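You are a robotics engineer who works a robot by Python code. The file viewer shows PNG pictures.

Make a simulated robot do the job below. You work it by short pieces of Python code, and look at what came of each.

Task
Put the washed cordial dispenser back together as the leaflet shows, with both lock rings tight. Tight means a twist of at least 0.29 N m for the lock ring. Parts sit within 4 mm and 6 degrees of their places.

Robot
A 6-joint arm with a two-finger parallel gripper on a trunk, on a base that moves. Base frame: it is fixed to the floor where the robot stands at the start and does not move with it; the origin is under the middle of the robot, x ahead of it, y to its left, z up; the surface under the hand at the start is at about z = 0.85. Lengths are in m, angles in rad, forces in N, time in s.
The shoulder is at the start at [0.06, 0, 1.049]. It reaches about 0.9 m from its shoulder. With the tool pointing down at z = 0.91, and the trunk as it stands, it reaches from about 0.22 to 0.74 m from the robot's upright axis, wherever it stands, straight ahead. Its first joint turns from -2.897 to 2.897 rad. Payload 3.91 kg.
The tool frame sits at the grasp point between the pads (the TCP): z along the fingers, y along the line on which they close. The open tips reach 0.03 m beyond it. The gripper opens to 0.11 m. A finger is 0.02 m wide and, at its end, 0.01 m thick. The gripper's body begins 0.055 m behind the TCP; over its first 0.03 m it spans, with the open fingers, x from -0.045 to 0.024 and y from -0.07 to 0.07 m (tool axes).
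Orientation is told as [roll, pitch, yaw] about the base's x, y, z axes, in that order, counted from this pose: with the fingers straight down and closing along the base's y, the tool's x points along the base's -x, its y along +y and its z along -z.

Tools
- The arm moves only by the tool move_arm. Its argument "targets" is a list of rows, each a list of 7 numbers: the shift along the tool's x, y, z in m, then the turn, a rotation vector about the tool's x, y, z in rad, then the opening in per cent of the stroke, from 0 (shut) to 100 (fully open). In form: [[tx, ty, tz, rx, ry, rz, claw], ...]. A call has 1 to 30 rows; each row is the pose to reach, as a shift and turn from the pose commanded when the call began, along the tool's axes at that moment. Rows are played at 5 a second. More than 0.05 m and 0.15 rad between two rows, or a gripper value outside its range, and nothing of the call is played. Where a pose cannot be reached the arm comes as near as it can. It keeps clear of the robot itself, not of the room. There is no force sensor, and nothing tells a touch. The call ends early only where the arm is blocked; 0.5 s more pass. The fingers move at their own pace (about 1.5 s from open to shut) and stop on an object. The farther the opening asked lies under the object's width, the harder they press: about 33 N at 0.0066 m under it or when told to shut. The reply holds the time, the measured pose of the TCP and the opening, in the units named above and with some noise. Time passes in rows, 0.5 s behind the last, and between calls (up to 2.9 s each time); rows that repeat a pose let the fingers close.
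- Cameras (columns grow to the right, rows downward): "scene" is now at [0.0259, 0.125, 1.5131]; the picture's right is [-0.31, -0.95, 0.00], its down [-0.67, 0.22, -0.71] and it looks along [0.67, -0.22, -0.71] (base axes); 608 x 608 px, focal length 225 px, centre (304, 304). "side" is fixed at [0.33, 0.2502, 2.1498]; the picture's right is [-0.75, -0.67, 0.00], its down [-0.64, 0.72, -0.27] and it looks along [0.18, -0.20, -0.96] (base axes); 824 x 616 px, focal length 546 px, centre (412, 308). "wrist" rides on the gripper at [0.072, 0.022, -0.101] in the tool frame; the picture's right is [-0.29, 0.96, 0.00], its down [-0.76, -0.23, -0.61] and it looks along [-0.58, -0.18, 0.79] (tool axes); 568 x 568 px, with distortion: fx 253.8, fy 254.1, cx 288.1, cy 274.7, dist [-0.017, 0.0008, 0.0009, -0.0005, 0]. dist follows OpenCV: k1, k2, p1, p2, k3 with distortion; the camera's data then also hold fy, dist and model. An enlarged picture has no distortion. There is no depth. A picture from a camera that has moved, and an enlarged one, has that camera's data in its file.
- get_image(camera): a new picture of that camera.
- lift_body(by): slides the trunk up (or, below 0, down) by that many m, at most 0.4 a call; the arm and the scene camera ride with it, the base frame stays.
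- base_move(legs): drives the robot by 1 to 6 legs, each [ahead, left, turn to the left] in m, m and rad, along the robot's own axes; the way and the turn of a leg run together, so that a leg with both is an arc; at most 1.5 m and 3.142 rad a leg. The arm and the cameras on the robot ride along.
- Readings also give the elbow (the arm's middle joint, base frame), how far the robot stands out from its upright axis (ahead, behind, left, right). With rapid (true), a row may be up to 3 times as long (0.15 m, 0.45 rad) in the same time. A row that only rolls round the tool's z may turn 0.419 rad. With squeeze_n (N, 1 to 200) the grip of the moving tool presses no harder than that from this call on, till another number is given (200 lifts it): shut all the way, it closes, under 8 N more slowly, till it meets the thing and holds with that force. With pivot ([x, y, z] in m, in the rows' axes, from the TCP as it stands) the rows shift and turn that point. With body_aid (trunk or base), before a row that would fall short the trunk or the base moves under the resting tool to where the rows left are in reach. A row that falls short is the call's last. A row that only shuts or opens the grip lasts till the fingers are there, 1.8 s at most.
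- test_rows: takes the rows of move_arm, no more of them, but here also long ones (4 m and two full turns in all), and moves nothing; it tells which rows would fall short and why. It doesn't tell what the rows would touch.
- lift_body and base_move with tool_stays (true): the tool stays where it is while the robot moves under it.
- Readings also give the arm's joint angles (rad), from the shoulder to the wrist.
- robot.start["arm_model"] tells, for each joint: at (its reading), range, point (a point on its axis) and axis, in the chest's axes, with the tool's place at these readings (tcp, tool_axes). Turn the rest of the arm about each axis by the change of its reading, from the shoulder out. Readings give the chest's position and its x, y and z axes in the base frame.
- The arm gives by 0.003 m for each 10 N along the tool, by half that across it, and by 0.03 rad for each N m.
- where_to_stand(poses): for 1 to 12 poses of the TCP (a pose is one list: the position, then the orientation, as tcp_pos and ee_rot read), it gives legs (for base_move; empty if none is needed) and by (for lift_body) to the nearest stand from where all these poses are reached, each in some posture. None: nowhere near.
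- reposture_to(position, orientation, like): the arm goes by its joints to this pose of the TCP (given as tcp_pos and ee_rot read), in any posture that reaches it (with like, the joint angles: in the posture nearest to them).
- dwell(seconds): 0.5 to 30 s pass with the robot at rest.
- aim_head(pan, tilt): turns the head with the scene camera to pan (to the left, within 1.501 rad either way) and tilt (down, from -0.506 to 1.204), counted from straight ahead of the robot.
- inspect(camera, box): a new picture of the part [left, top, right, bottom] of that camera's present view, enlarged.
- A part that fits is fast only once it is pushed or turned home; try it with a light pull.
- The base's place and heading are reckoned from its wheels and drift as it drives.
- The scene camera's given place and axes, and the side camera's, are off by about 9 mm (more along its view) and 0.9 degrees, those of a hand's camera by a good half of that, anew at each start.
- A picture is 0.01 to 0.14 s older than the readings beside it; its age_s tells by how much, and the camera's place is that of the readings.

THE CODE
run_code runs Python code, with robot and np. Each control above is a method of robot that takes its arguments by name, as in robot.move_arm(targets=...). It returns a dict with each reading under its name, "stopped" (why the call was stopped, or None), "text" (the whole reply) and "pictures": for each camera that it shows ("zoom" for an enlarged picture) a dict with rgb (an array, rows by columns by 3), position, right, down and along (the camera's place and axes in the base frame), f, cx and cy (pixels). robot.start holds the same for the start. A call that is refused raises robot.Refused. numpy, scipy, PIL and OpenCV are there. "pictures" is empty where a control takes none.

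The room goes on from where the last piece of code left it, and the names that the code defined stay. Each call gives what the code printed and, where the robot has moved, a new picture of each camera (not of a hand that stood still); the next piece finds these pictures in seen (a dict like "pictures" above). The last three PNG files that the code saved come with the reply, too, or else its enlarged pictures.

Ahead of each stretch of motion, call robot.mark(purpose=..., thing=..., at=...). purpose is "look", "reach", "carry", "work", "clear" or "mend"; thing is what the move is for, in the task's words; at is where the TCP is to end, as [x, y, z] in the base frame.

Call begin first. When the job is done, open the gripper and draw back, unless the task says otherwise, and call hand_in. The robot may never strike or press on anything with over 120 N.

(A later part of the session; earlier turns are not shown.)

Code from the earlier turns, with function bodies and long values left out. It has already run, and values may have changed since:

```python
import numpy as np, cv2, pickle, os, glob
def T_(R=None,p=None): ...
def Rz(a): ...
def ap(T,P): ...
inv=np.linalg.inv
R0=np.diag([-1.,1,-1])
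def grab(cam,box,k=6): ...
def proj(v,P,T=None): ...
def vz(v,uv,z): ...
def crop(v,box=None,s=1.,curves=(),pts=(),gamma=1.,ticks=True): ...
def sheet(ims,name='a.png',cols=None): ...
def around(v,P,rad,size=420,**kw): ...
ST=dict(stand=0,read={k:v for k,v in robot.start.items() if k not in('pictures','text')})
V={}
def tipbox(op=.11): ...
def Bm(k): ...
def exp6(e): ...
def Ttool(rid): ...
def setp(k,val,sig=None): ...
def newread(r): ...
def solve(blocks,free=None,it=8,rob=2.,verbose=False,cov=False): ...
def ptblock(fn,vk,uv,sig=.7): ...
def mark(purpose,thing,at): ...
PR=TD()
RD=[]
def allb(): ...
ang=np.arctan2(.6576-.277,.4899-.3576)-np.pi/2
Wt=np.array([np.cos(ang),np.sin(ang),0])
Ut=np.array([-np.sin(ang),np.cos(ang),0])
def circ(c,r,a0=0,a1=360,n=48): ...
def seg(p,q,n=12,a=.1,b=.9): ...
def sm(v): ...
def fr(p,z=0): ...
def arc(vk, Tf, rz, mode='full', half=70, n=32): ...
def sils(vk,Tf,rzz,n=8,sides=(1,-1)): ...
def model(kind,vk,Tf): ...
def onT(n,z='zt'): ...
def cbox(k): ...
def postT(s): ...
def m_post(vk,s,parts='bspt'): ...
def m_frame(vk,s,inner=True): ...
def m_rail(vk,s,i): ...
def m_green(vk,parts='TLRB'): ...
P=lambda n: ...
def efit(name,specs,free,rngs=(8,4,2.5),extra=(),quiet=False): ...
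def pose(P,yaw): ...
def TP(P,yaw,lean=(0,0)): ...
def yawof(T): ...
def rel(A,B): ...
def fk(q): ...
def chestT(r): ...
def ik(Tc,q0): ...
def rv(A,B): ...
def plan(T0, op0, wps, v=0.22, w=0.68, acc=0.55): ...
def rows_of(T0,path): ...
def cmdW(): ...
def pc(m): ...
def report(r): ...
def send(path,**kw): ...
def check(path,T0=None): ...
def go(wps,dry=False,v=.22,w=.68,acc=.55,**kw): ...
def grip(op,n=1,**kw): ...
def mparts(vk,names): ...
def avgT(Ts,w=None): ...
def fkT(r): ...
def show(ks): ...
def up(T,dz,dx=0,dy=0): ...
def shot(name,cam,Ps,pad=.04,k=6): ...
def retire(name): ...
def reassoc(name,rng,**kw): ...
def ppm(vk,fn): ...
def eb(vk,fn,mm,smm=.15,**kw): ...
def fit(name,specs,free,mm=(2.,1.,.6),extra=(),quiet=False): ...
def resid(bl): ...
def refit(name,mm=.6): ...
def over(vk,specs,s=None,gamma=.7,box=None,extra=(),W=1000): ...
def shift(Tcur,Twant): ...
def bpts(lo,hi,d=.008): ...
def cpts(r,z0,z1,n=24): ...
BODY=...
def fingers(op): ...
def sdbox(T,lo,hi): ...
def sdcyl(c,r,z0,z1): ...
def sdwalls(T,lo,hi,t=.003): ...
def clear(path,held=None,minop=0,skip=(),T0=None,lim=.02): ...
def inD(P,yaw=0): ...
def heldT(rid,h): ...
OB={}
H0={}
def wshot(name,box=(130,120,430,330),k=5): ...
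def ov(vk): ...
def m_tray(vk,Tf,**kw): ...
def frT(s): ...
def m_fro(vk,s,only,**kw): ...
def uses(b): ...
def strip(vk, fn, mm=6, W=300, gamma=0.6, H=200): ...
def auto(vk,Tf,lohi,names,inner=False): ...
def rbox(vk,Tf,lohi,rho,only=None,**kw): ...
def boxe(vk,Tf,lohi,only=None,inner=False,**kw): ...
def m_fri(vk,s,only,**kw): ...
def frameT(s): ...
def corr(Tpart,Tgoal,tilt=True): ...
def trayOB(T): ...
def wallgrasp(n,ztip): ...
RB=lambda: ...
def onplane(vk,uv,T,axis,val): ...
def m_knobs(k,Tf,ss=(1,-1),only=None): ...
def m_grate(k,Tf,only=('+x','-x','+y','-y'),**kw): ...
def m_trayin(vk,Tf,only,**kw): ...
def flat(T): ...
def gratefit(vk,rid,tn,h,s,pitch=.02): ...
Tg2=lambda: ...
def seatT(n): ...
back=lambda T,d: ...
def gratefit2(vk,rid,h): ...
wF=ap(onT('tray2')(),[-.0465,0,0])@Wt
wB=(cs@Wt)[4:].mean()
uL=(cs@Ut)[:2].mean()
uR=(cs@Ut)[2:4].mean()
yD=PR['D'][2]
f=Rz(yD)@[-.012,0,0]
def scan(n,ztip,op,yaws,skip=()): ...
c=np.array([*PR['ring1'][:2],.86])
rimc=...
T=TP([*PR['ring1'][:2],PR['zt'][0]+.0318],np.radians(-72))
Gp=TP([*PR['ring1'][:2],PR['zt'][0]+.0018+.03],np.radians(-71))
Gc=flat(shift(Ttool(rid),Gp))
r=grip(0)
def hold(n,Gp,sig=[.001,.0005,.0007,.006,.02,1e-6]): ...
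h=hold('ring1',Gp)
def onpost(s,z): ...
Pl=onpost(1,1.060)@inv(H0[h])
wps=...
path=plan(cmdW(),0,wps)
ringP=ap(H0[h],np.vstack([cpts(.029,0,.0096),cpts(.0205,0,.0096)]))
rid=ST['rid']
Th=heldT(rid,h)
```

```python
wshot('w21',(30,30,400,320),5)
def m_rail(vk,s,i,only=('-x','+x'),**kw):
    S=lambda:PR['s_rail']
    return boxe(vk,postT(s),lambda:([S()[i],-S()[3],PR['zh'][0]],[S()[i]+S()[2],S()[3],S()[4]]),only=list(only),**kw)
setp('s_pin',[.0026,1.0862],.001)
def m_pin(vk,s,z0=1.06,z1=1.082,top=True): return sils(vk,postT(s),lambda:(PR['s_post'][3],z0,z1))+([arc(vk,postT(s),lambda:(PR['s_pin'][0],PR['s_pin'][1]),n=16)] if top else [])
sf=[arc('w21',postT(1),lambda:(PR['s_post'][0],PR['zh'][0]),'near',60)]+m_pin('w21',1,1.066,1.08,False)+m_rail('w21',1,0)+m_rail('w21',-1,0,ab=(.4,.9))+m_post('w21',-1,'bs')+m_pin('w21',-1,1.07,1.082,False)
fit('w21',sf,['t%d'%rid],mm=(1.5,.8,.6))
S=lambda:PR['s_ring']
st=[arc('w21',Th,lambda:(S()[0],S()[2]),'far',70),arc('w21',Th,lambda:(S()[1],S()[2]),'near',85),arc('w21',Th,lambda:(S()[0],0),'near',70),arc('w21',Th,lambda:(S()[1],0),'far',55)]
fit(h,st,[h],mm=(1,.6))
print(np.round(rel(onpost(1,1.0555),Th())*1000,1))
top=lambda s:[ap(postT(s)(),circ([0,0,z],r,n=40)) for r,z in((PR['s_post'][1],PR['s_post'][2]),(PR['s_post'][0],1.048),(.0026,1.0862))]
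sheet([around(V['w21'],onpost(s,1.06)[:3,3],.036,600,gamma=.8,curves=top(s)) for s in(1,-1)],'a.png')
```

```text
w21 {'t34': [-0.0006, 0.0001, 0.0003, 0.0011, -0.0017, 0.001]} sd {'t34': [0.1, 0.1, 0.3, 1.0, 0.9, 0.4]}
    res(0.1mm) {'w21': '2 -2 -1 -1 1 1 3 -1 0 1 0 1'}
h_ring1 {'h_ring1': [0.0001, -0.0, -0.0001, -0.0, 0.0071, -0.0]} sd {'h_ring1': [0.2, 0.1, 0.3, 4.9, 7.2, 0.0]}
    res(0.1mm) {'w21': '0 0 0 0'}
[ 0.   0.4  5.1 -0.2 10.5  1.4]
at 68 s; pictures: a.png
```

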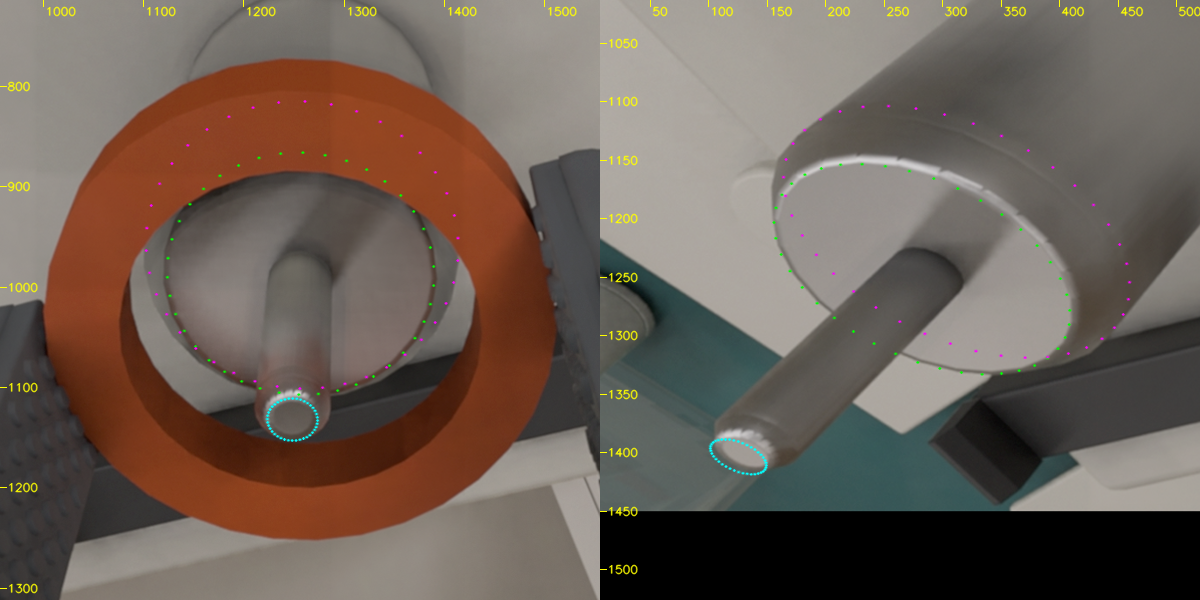

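```python
PR['s_pin'][:]=[.0026,1.0853]
def corr_xy(Tpart,Pgoal,local=(0,0,0)):
    d=np.array(Pgoal)-ap(Tpart,local);print('move mm',np.round(d*1000,1));return T_(p=d)@cmdW()
Pc=corr_xy(Th(),onpost(1,PR['zh'][0])[:3,3])
mark('carry','seal',Pc[:3,3])
go([dict(T=up(Pc,.046),v=.03,r=0),dict(T=Pc,v=.06)],v=.06)
rid=ST['rid'];Th=heldT(rid,h)
wshot('w22',(170,60,400,320),4)
sf=m_pin('w22',1,1.06,1.07,False)+m_rail('w22',1,0)+sils('w22',postT(1),lambda:(PR['s_post'][0],1.015,1.045))
fit('w22',sf,['t%d'%rid],mm=(1.5,.8,.6))
print(np.round(rel(onpost(1,PR['zh'][0]),Th())*1000,1))
sheet([over('w22',sf+model('ring','w22',Th),W=700)],'a.png')
```

```text
move mm [ -0.2  -0.3 -60.7]
rows 7 qmin [ 0.78  1.13  0.46 -0.    1.43 -0.17  0.  ] qmax [ 0.783  1.168  0.543 -0.     1.557 -0.171  0.   ] dq [0.   0.01 0.02 0.   0.03 0.  ]
t=69.4 stop: None tcp [ 0.6716 -0.0196  1.0327] yaw -34.9 op 0.0569 | read-cmd mm [0.  1.5 1.6] mrad [1.5 3.8 1.3] q [0.78, 1.17, 0.0, 0.54, -0.0, 1.44, -0.17] chest z 1.144
w22 {'t35': [-0.0006, -0.0003, 0.0006, 0.0, -0.0002, -0.0002]} sd {'t35': [0.1, 0.1, 0.6, 1.1, 1.2, 1.1]}
    res(0.1mm) {'w22': '-1 _ -1 _ 0 0'}
[-0.1  0.4  0.2 -1.  10.6  2.5]
at 69 s; pictures: scene, wrist, side, a.png
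```

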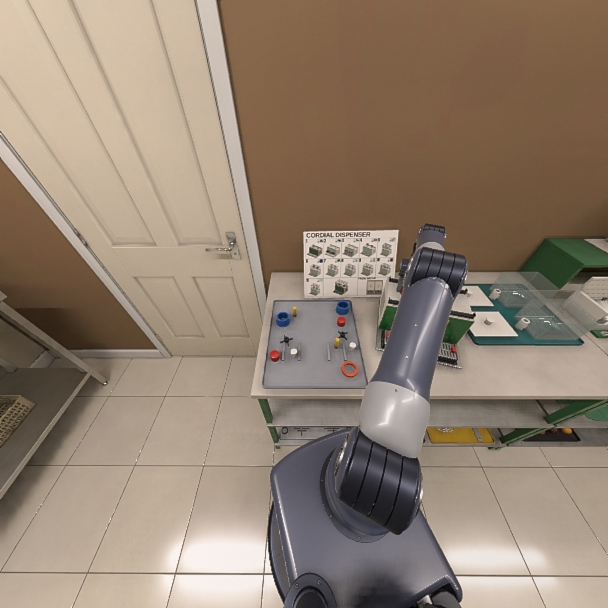

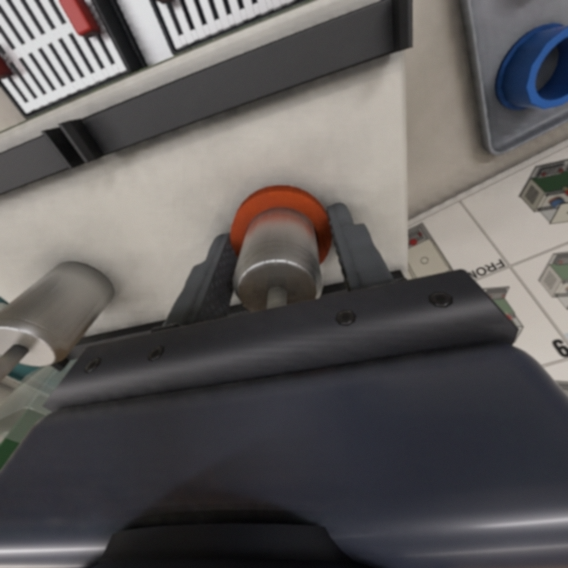

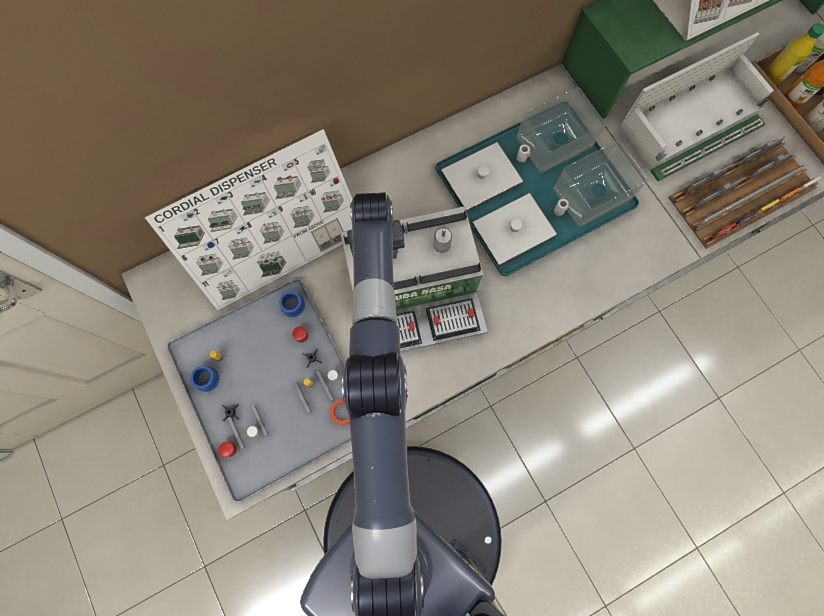

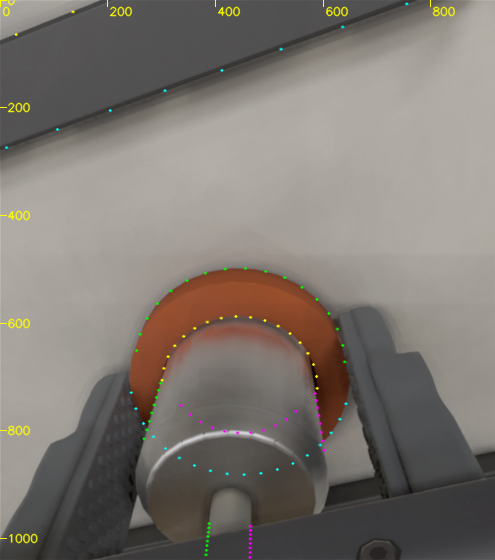

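```python
for i,(a,b) in enumerate([((238,730),(260,786)),((285,703),(307,763)),((369,657),(391,714)),((414,636),(438,692))]):
    a,b=[vz(V['side0'],np.array(x)/.33,.862) for x in(a,b)];d=b-a;OB['bar%d'%i]=sdbox(fr([a[0],a[1],np.arctan2(d[1],d[0])]),[-.002,-.0045,.85],[np.linalg.norm(d)+.002,.0045,.8625])
scan('ring2',PR['zt'][0]+.0018,.07,range(-70,11,10))
Gp=TP([*PR['ring2'][:2],PR['zt'][0]+.0018+.03],yD)
f=Rz(yD)@[-.12,.03,0]
wps=[dict(T=up(cmdW(),.055),r=.03),dict(T=up(cmdW(),.06,f[0],f[1]),r=.06),dict(T=up(Gp,.11),r=.06,op=pc(.07)),dict(T=up(Gp,.022))]
path=plan(cmdW(),pc(.072),wps);print(check(path));op0=ST['op'];ST['op']=pc(.072);m=clear(path+[(Gp,pc(.07))],skip=['table']);ST['op']=op0
assert m>.0015
mark('clear','seal',up(cmdW(),.05)[:3,3])
grip(pc(.072))
mark('reach','seal',Gp[:3,3])
go(wps);rid=ST['rid']
wshot('w23',(150,60,440,300),4)
shot('side23','side',[onpost(1,1.02)[:3,3],frameT(1)[:3,3],frameT(-1)[:3,3]],.05)
sheet([over('w23',mparts('w23',['yel2','ring2','wh2']),W=700,extra=[ap(Gp,c) for c in tipbox(.07)]),over('side23',model('ring','side23',lambda:onpost(1,PR['zh'][0]))+m_grate('side23',lambda:seatT('trayL2'))+m_grate('side23',lambda:seatT('trayR')),W=700)],'a.png')
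```

```text
ring2 -70:1.6 bar3 | -60:7.6 bar3 | -50:10.1 rim | -40:8.6 rim | -30:8.1 rim | -20:9.0 rim | -10:8.2 rim | 0:8.4 rim | 10:9.8 rim
rows 14 qmin [ 0.46  0.52  0.5  -0.    0.44 -0.17  0.  ] qmax [ 0.782  1.16   1.957 -0.     1.506  0.148  0.   ] dq [0.06 0.14 0.23 0.   0.13 0.06]
True
clear mm: {'body-pinL': np.float64(3.8), 'fing-house': np.float64(4.1), 'fing-ring2': np.float64(5.1), 'fing-rim': np.float64(8.2), 'fing-postL': np.float64(12.8)}
t=70.0 stop: None tcp [ 0.6725 -0.0174  1.0325] yaw -34.9 op 0.0718 | read-cmd mm [0.9 3.6 1.4] mrad [0.6 0.8 2.3] q [0.78, 1.16, 0.0, 0.55, 0.0, 1.43, -0.17] chest z 1.144
rows 14 qmin [ 0.47  0.52  0.5  -0.    0.44 -0.17  0.  ] qmax [0.783 1.16  1.958 0.    1.506 0.146 0.   ] dq [0.06 0.14 0.23 0.   0.13 0.06]
t=73.2 stop: None tcp [0.5134 0.2858 0.9087] yaw -35.1 op 0.0706 | read-cmd mm [-1.1  0.4  0.8] mrad [-0.9 -3.  -1.7] q [0.46, 0.74, 0.0, 1.96, 0.0, 0.44, 0.14] chest z 1.143
at 73 s; pictures: scene, wrist, side, a.png
```

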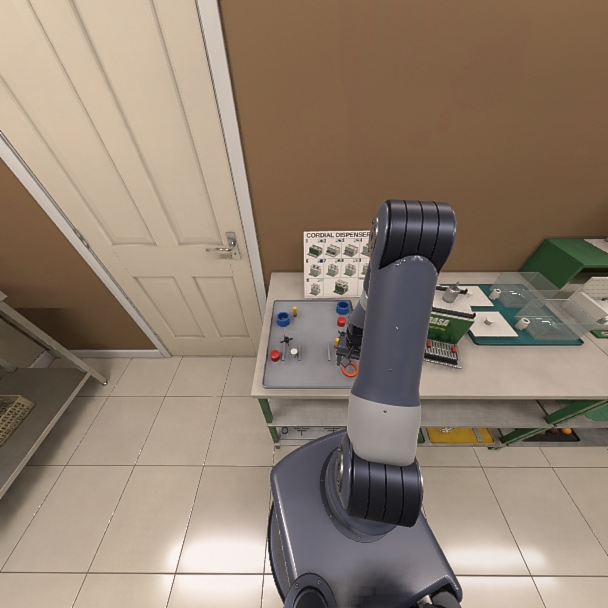

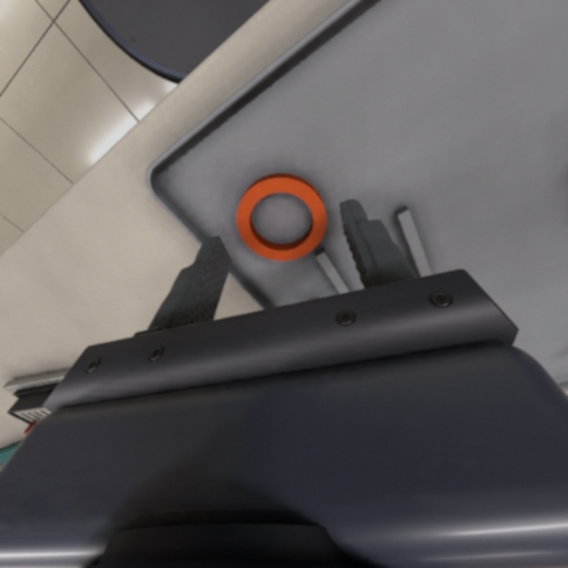

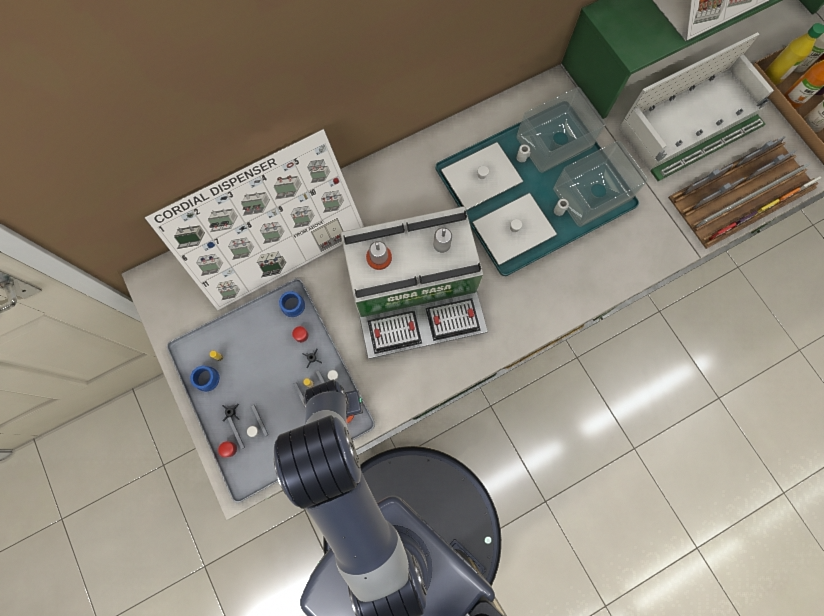

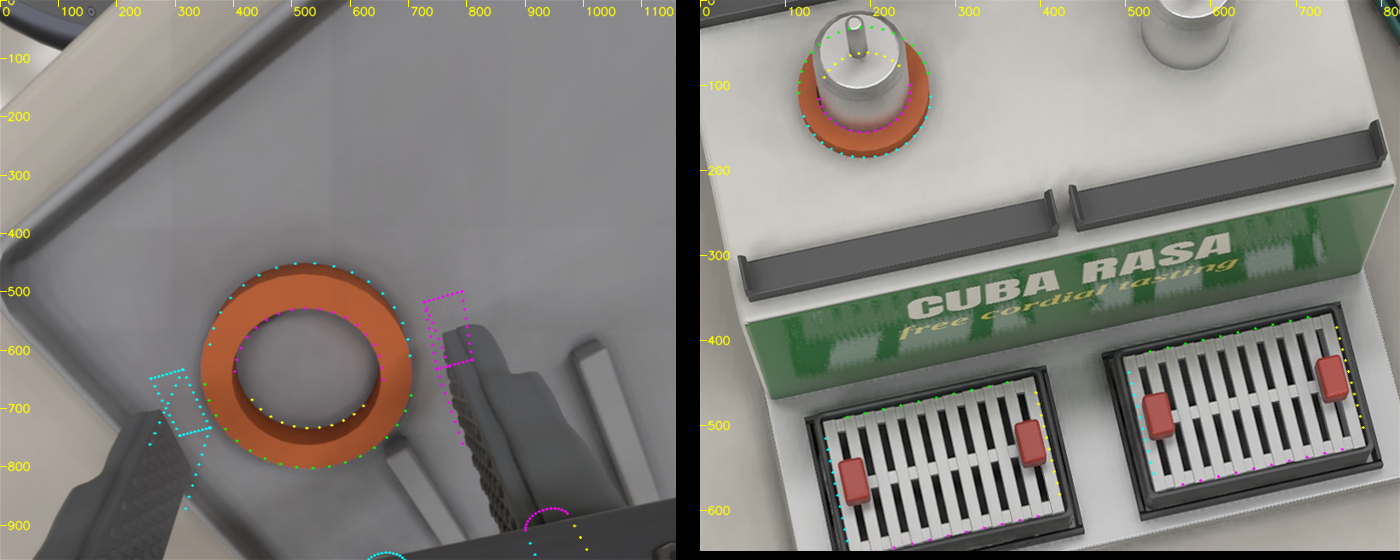

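```python
fit('w23',mparts('w23',['ring2']),['t%d'%rid],mm=(1.5,1,.6))
Gp=TP([*PR['ring2'][:2],PR['zt'][0]+.0018+.03],yD);Gc=flat(shift(Ttool(rid),Gp))
mark('reach','seal',Gp[:3,3])
go([dict(T=Gc,v=.05)],v=.08)
r=grip(0);assert .053<r['opening']<.06
h=hold('ring2',Gp)
mark('carry','seal',onpost(-1,1.032)[:3,3])
go([dict(T=up(cmdW(),.08),r=.05),dict(T=TP([.535,.33,1.135],yD))])
def basepose():
    rs=[x for x in RD if x['stand']==ST['stand']][-12:];p=np.mean([x['chest position'] for x in rs],0);a=np.mean([np.arctan2(x['chest axes'][0][1],x['chest axes'][0][0]) for x in rs]);return T_(Rz(a),p)
def drive(w,u,heading=None):
    C=basepose();Cw=Bm(ST['stand'])@C;h0=np.arctan2(Cw[1,0],Cw[0,0]);d=Rz(-h0)@(Wt*w+Ut*u-Cw[:3,3]*[1,1,0])
    print('from w,u',Cw[:3,3]@Wt,Cw[:3,3]@Ut,'leg',d)
    r=robot.base_move(legs=[[float(d[0]),float(d[1]),0.]]);print(r['text'])
    after(r,C);return r
def after(r,C):
    old=ST['stand'];ST['stand']+=1;setp('B%d'%ST['stand'],PR['B%d'%old],[.03,.03,.05]);ST['last']=r;newread(r)
    Cn=T_(Rz(np.arctan2(r['chest axes'][0][1],r['chest axes'][0][0])),r['chest position']);Cn[2,3]=C[2,3]
    ST['cmd']=Cn@inv(C)@ST['cmd'];report(r)
drive(.003,-.20)
```

```text
w23 {'t37': [-0.0002, 0.0006, 0.0003, -0.0001, -0.0001, 0.0]} sd {'t37': [0.1, 0.1, 0.3, 1.2, 1.2, 1.2]}
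    res(0.1mm) {'w23': '0 0 0 0'}
rows 3 qmin [0.46 0.77 1.94 0.   0.38 0.15 0.  ] qmax [0.466 0.822 1.949 0.    0.42  0.146 0.   ] dq [0.   0.03 0.   0.   0.02 0.  ]
t=74.7 stop: None tcp [0.515  0.2869 0.8848] yaw -35.1 op 0.0706 | read-cmd mm [ 0.5  2.3 -0. ] mrad [-0.9 -3.  -1.2] q [0.47, 0.82, 0.0, 1.95, 0.0, 0.37, 0.14] chest z 1.143
t=75.8 stop: None tcp [0.5149 0.2865 0.8843] yaw -35.1 op 0.0556 | read-cmd mm [ 0.4  1.9 -0.5] mrad [-0.9 -3.  -1.2] q [0.47, 0.82, 0.0, 1.95, 0.0, 0.37, 0.14] chest z 1.143
rows 8 qmin [0.32 0.22 1.77 0.   0.41 0.15 0.  ] qmax [0.466 0.789 1.954 0.    1.148 0.29  0.   ] dq [0.04 0.12 0.05 0.   0.13 0.04]
t=78.5 stop: None tcp [0.5345 0.3321 1.1343] yaw -35.1 op 0.0556 | read-cmd mm [-0.5  2.1 -0.7] mrad [-1.4 -0.2 -1.7] q [0.32, 0.22, 0.0, 1.78, -0.0, 1.15, 0.29] chest z 1.143
from w,u -0.0028718418567935597 0.4638973746900227 leg [-0.2124 -0.629   0.    ]
time_s: 82.3
tcp_pos: [0.3201, -0.3057, 1.1357]
ee_rot: [-0.001, -0.003, -0.617]
opening: 0.0556
joint angles: [0.319, 0.215, 0.0, 1.778, -0.002, 1.147, 0.291]
elbow: [0.0418, -0.2125, 1.506]
trunk travel left (down, up): [-0.583, 0.007]
robot x, y, heading: [-0.0642, -0.1978, -0.006]
stands out: [0.438, 0.296, 0.296, 0.296]
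chest position: [-0.0644, -0.1961, 1.1438]
chest axes: [[1.0, -0.006, -0.0004], [0.006, 1.0, -0.0004], [0.0004, 0.0004, 1.0]]
head pan, tilt: [-0.316, 0.785]
t=82.3 stop: None tcp [ 0.3185 -0.3132  1.1357] yaw -35.2 op 0.0556 | read-cmd mm [-0.2  1.8  0.7] mrad [-2.6 -1.9  0. ] q [0.32, 0.22, 0.0, 1.78, -0.0, 1.15, 0.29] chest z 1.144
at 82 s; pictures: scene, wrist, side
```

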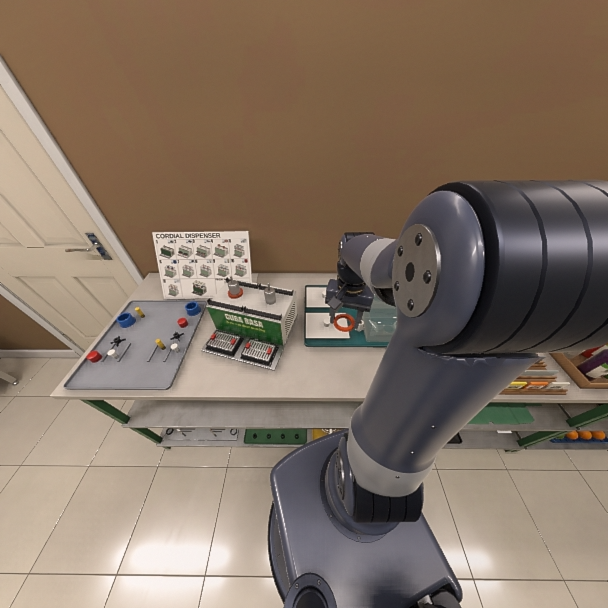

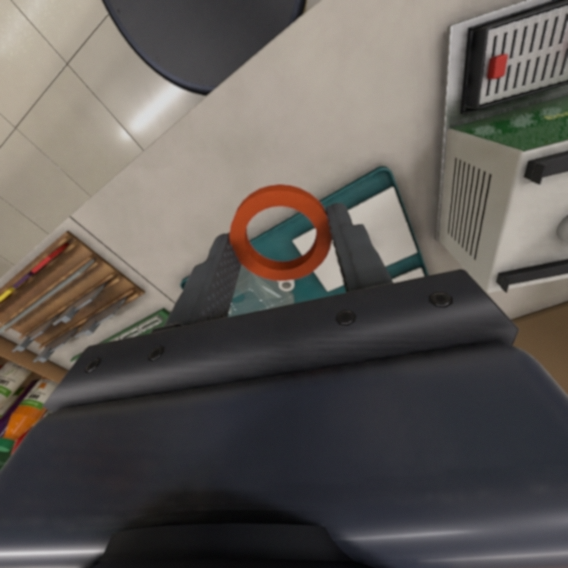

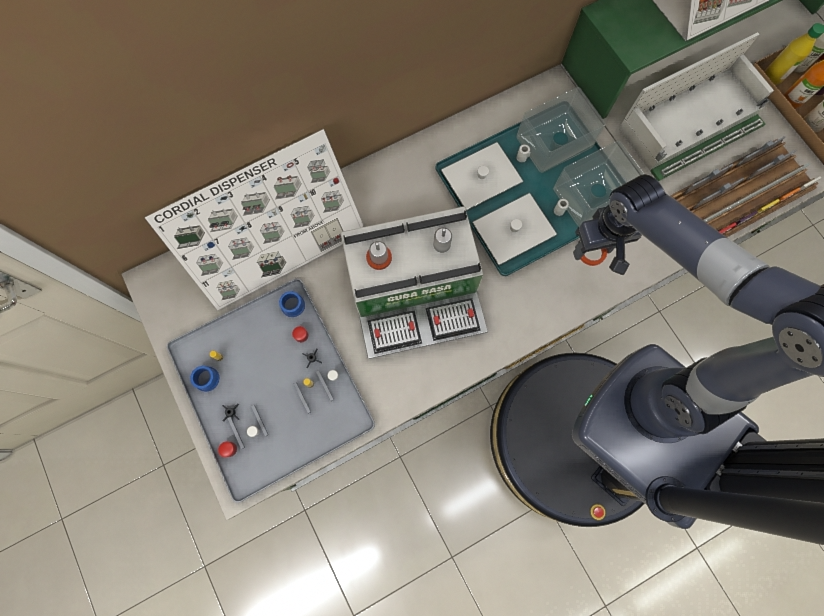

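```python
LIB10=r'''
def shiftsearch(vk,specs,R=40):
    v=V[vk];im=sm(v).astype(np.float32);P=[];N=[]
    for s in specs:
        uv=proj(v,s[1]());t=np.gradient(uv,axis=0);t/=np.linalg.norm(t,axis=1)[:,None];P.append(uv);N.append(np.c_[-t[:,1],t[:,0]])
    P=np.vstack(P);N=np.vstack(N);gy,gx=np.gradient(im,axis=(0,1));H,W=im.shape[:2]
    sc=np.zeros((2*R+1,2*R+1))
    for p,n in zip(P,N):
        ys=np.clip(np.arange(-R,R+1)+int(p[1]),0,H-1);xs=np.clip(np.arange(-R,R+1)+int(p[0]),0,W-1)
        sc+=np.sqrt(np.linalg.norm(gx[np.ix_(ys,xs)]*n[0]+gy[np.ix_(ys,xs)]*n[1],axis=-1))
    i,j=np.unravel_index(sc.argmax(),sc.shape);return np.array([j-R,i-R],float)
def localize(vk,groups,R=40):
    bl=[];B='B%d'%ST['stand']
    for g in groups:
        c=np.vstack([s[1]() for s in g]).mean(0);d=shiftsearch(vk,g,R);bl.append(ptblock(lambda c=c:c,vk,proj(V[vk],c)+d,1.5));print(d,end=' ')
    solve(bl,[B],it=15);print(PR[B])
    return fit(vk,sum(groups,[]),[B,'s%d'%V[vk]['rid']],mm=(3,1.8,1.2))
'''
exec(LIB10);open('lib10.py','w').write(LIB10)
rid=ST['rid'];Th=heldT(rid,h)
wshot('w24',(200,150,568,300),4)
V['scene24']=grab('scene',[80,270,400,375])
shot('side24','side',[Th()[:3,3]],.06)
k='scene24'
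groups=[mparts(k,[n]) for n in['blue1','blue2','red1','red2','wh2','yel2']]+[m_post(k,-1,'bst')+m_post(k,1,'st')+m_rail(k,1,0)+m_rail(k,-1,0),m_green(k,'TLR'),boxe(k,onT('lid2','zl'),cbox('s_lid'),only=['-x','+y'])+boxe(k,onT('lid1','zl'),cbox('s_lid'),only=['-x'])]
bl=localize(k,groups)
st=[arc('w24',Th,lambda:(S()[0],S()[2]),'far',70),arc('w24',Th,lambda:(S()[1],S()[2]),'near',85),arc('w24',Th,lambda:(S()[0],0),'near',70),arc('w24',Th,lambda:(S()[1],0),'far',55)]
fit(h,st,[h],mm=(1.5,1,.6))
sheet([over(k,bl+model('ring',k,Th),W=1300)],'a.png')
sheet([around(V[k],Th()[:3,3],.05,450,curves=[s[1]() for s in model('ring',k,Th)]) for k in('scene24','side24','w24')],'b.png')
```

```text
[26. -5.] [23. -3.] [29. -6.] [24. -3.] [26. -4.] [26. -4.] [26. -1.] [25. -2.] [22.  1.] [0.0011 0.0029 0.0092]
scene24 {'B2': [0.0011, 0.003, 0.0094], 's41': [-0.0, 0.0, 0.0, 0.0, -0.0, 0.0]} sd {'B2': [1.0, 1.0, 0.6], 's41': [1.0, 0.7, 0.7, 0.4, 0.4, 0.4]}
    res(0.1mm) {'scene24': '2 -1 2 0 -1 -2 0 -1 1 -1 1 -1 1 0 -2 1 -1 0 5 1 5 -1 -1 -1 1 -1 -2 0 1 -1 1 -1 0 1 2 0 1 0'}
h_ring2 {'h_ring2': [-0.0003, -0.0001, 0.0006, 0.0007, -0.0033, 0.0]} sd {'h_ring2': [0.2, 0.1, 0.3, 5.0, 7.4, 0.0]}
    res(0.1mm) {'w24': '0 0 0 0'}
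at 82 s; pictures: a.png, b.png
```

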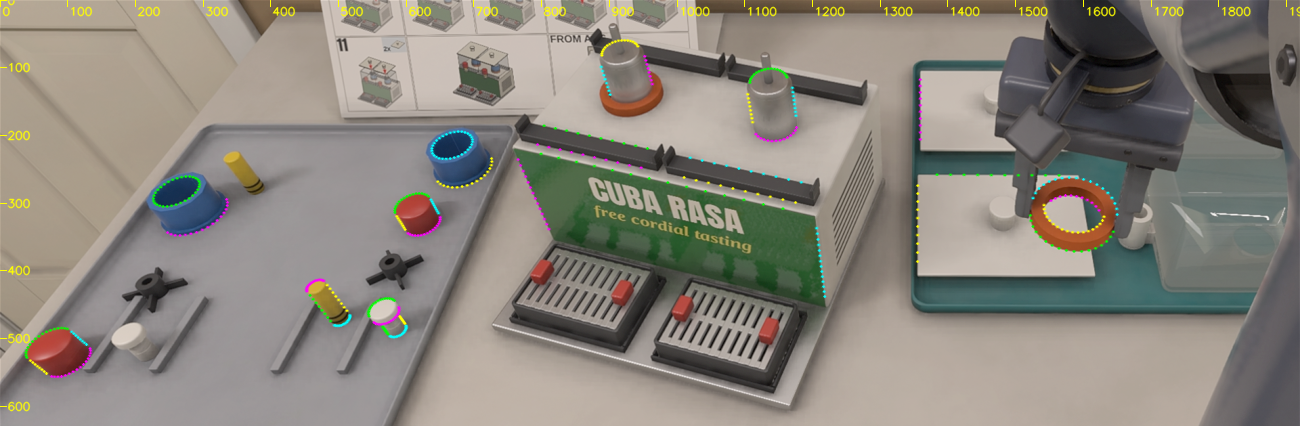

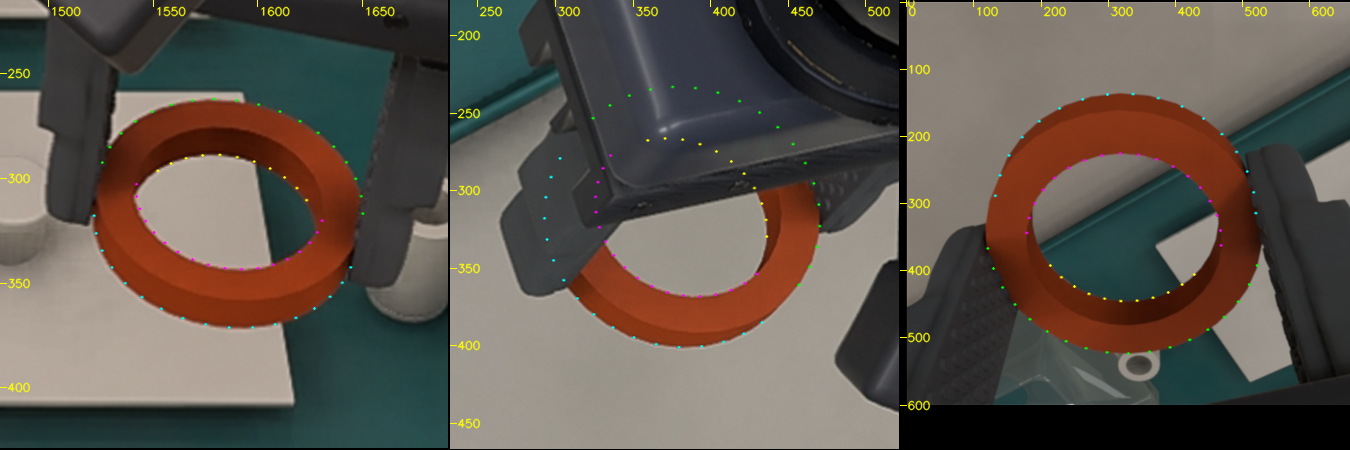

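```python
sx=model('ring','scene24',Th)+[arc('side24',Th,lambda:(S()[0],0),(-30,80)),arc('side24',Th,lambda:(S()[1],S()[2]),(-40,80))]
fit('x24',sx,['t%d'%rid],mm=(1.5,1))
sd_=solve(allb(),it=2,cov=True);show(['wrist','scene','side','B2','t%d'%rid,h,'D'])
Pl=flat(onpost(-1,1.060)@inv(H0[h]@exp6(PR[h])))
wps=[dict(T=up(Pl,.046),r=.02),dict(T=Pl,v=.08)]
path=plan(cmdW(),0,wps);print(check(path))
assert clear(path,ringP,.0576,skip=['table'])>.003
mark('carry','seal',onpost(-1,1.032)[:3,3])
go(wps);rid=ST['rid'];Th=heldT(rid,h)
wshot('w25',(200,30,520,300),5)
shot('scene25','scene',[onpost(-1,1.05)[:3,3]],.06)
sf=[arc('w25',postT(-1),lambda:(PR['s_post'][0],PR['zh'][0]),'near',60)]+m_pin('w25',-1,1.066,1.08,False)+m_rail('w25',-1,0,ab=(.3,.9))+m_rail('w25',1,0,ab=(.1,.5))+m_post('w25',1,'s')+[arc('w25',postT(-1),lambda:(.0168,1.0551),(100,160)),arc('w25',postT(-1),lambda:(.0168,1.0551),(200,260))]
fit('w25',sf,['t%d'%rid],mm=(2,1,.6))
print(np.round(rel(onpost(-1,1.0555),Th())*1000,1))
sheet([over('w25',sf+model('ring','w25',Th),W=800),over('scene25',model('ring','scene25',Th)+m_post('scene25',-1),W=600,box='auto')],'a.png')
```

```text
x24 {'t41': [-0.0001, 0.0002, 0.0003, -0.0001, 0.0002, 0.0]} sd {'t41': [0.2, 0.1, 0.2, 1.2, 1.2, 1.2]}
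    res(0.1mm) {'scene24': '1 0 0 1', 'side24': '1 1'}
wrist [ 0.004   0.0037 -0.0009 -0.0026  0.0028 -0.0115] [0.1 0.3 0.3 0.7 0.7 0.6]
scene [-0.0068  0.007   0.0206 -0.0006  0.0077  0.0126] [0.6 0.6 0.7 0.5 0.6 0.6]
side [ 0.001   0.0028 -0.0128 -0.0026 -0.0005 -0.0087] [0.6 0.7 0.9 0.5 0.4 0.8]
B2 [0.0013 0.0032 0.0094] [0.7 0.7 0.8]
t41 [-0.      0.0001  0.0003 -0.      0.0001  0.    ] [0.6 0.6 0.4 1.2 1.2 1.2]
h_ring2 [-0.0003 -0.0001  0.0005  0.0009 -0.0017 -0.    ] [0.2 0.1 0.4 4.4 5.  0. ]
D [ 0.6301 -0.0803 -0.6109] [0.3 0.3 0.9]
rows 12 qmin [-0.09  0.23  0.81  0.    1.15  0.31  0.  ] qmax [0.302 0.908 1.758 0.    1.462 0.701 0.   ] dq [0.07 0.1  0.17 0.   0.07 0.07]
True
clear mm: {'held-postR': np.float64(4.0), 'fing-postR': np.float64(9.9), 'held-pinR': np.float64(15.5)}
rows 12 qmin [-0.09  0.23  0.81  0.    1.15  0.31  0.  ] qmax [0.302 0.908 1.758 0.    1.462 0.701 0.   ] dq [0.07 0.1  0.17 0.   0.07 0.07]
t=85.7 stop: None tcp [ 0.5876 -0.1401  1.0922] yaw -34.8 op 0.0556 | read-cmd mm [-1.1  0.1  0.9] mrad [-1.4 -0.2  3.3] q [-0.09, 0.9, 0.0, 0.86, -0.0, 1.38, 0.7] chest z 1.144
w25 {'t42': [0.0006, 0.0007, 0.0008, -0.0006, -0.0002, -0.0016]} sd {'t42': [0.1, 0.1, 0.2, 1.1, 1.1, 0.6]}
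    res(0.1mm) {'w25': '0 0 1 0 1 0 _ 0 _ 1 0'}
[-1.   0.7  4.6 -0.1 -3.3  5. ]
at 86 s; pictures: scene, wrist, side, a.png
```

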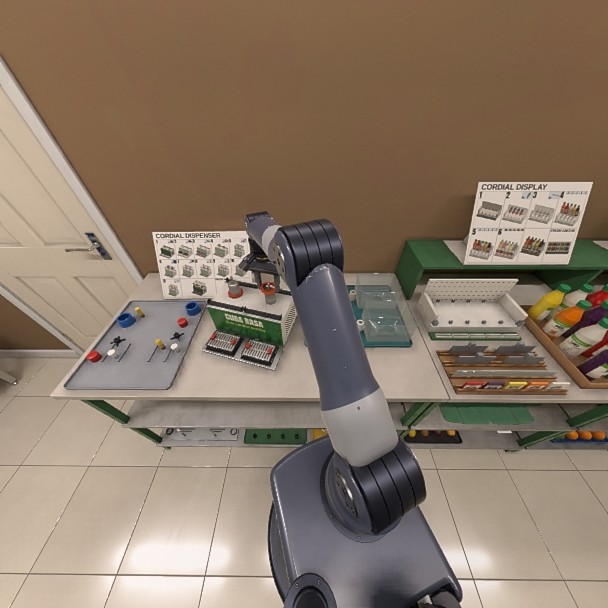

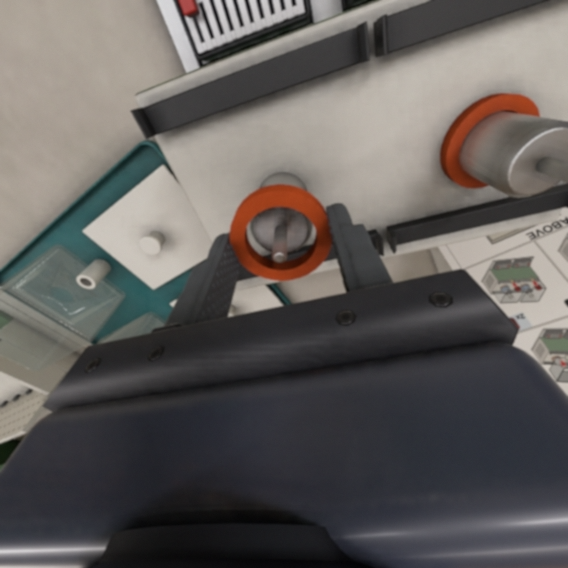

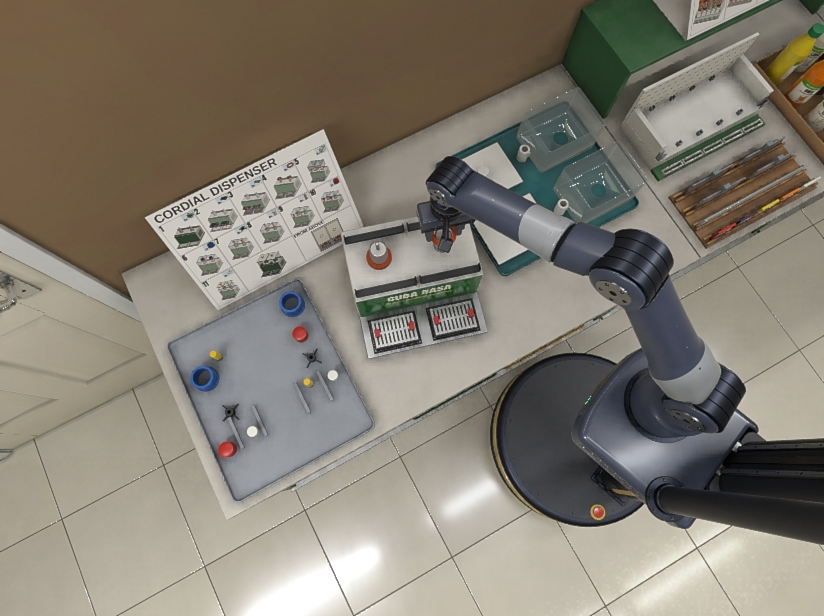

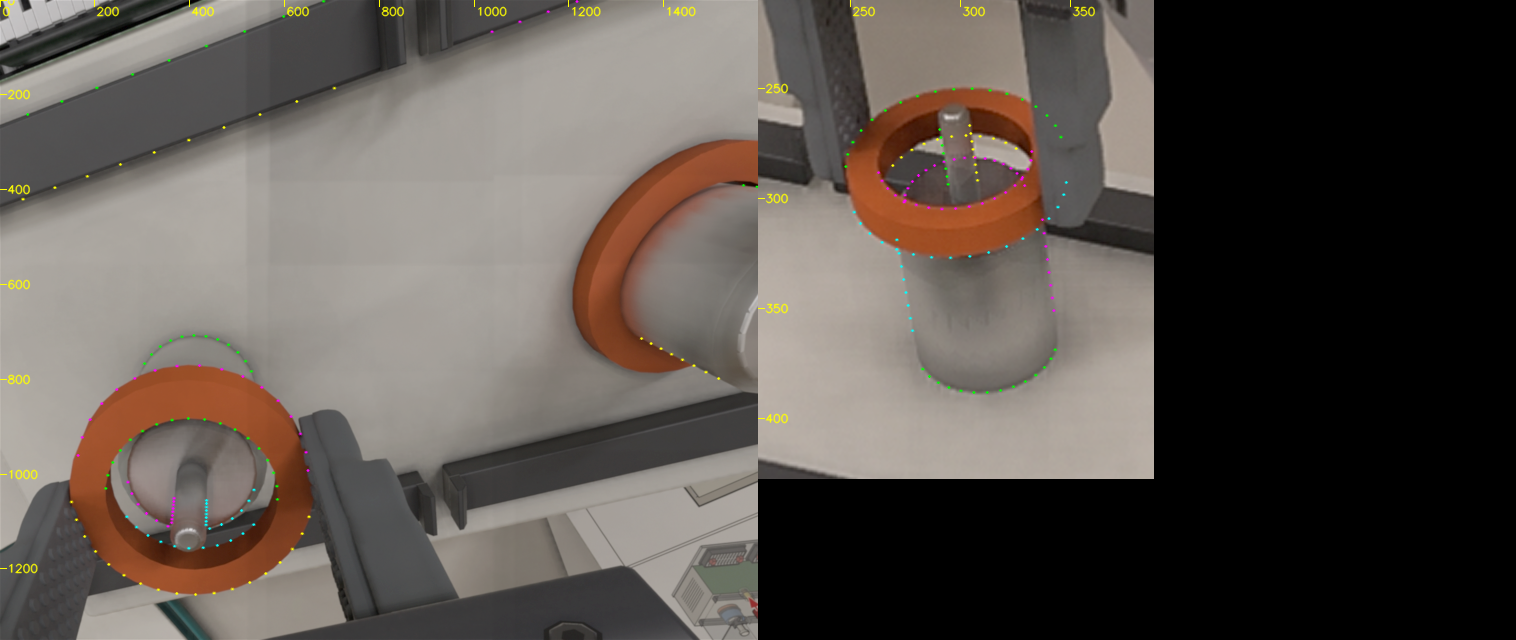

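```python
V['scene25b']=grab('scene',[335,262,435,362])
wshot('w25b',(0,150,230,360),4)
Pc=corr_xy(Th(),onpost(-1,PR['zh'][0])[:3,3])
mark('carry','seal',Pc[:3,3])
go([dict(T=up(Pc,.053),v=.03,r=0),dict(T=Pc,v=.06)],v=.06)
rid=ST['rid'];Th=heldT(rid,h)
wshot('w26',(170,60,400,320),4)
sf=m_rail('w26',-1,0,only=['+x'])+sils('w26',postT(-1),lambda:(PR['s_post'][0],1.015,1.045))+[arc('w26',postT(-1),lambda:(.0168,1.0551),'near',80)]
fit('w26',sf,['t%d'%rid],mm=(1.5,.8,.6))
print(np.round(rel(onpost(-1,PR['zh'][0]),Th())*1000,1))
sheet([over('w26',sf+model('ring','w26',Th),W=500)],'a.png')
sheet([crop(V['scene25b'],s=1.6,gamma=.9)],'b.png')
sheet([crop(V['w25b'],s=1.1,gamma=.9)],'c.png')
```

```text
move mm [  0.4  -1.2 -60.1]
rows 7 qmin [-0.08  0.91  0.87  0.    1.24  0.7   0.  ] qmax [-0.083  0.97   0.931  0.     1.362  0.698  0.   ] dq [0.   0.01 0.01 0.   0.02 0.  ]
t=87.5 stop: None tcp [ 0.5891 -0.1393  1.032 ] yaw -34.8 op 0.0556 | read-cmd mm [0.1 2.  0.8] mrad [-2.6 -1.9  3.3] q [-0.09, 0.97, 0.0, 0.93, -0.0, 1.24, 0.7] chest z 1.144
w26 {'t43': [0.0004, -0.0001, -0.001, 0.0001, 0.0004, -0.0001]} sd {'t43': [0.1, 0.1, 0.3, 1.2, 1.2, 1.1]}
    res(0.1mm) {'w26': '0 0 0 -1'}
[-0.5  0.1  2.1 -0.8 -4.4  4.4]
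at 88 s; pictures: scene, wrist, side, a.png, b.png, c.png
```

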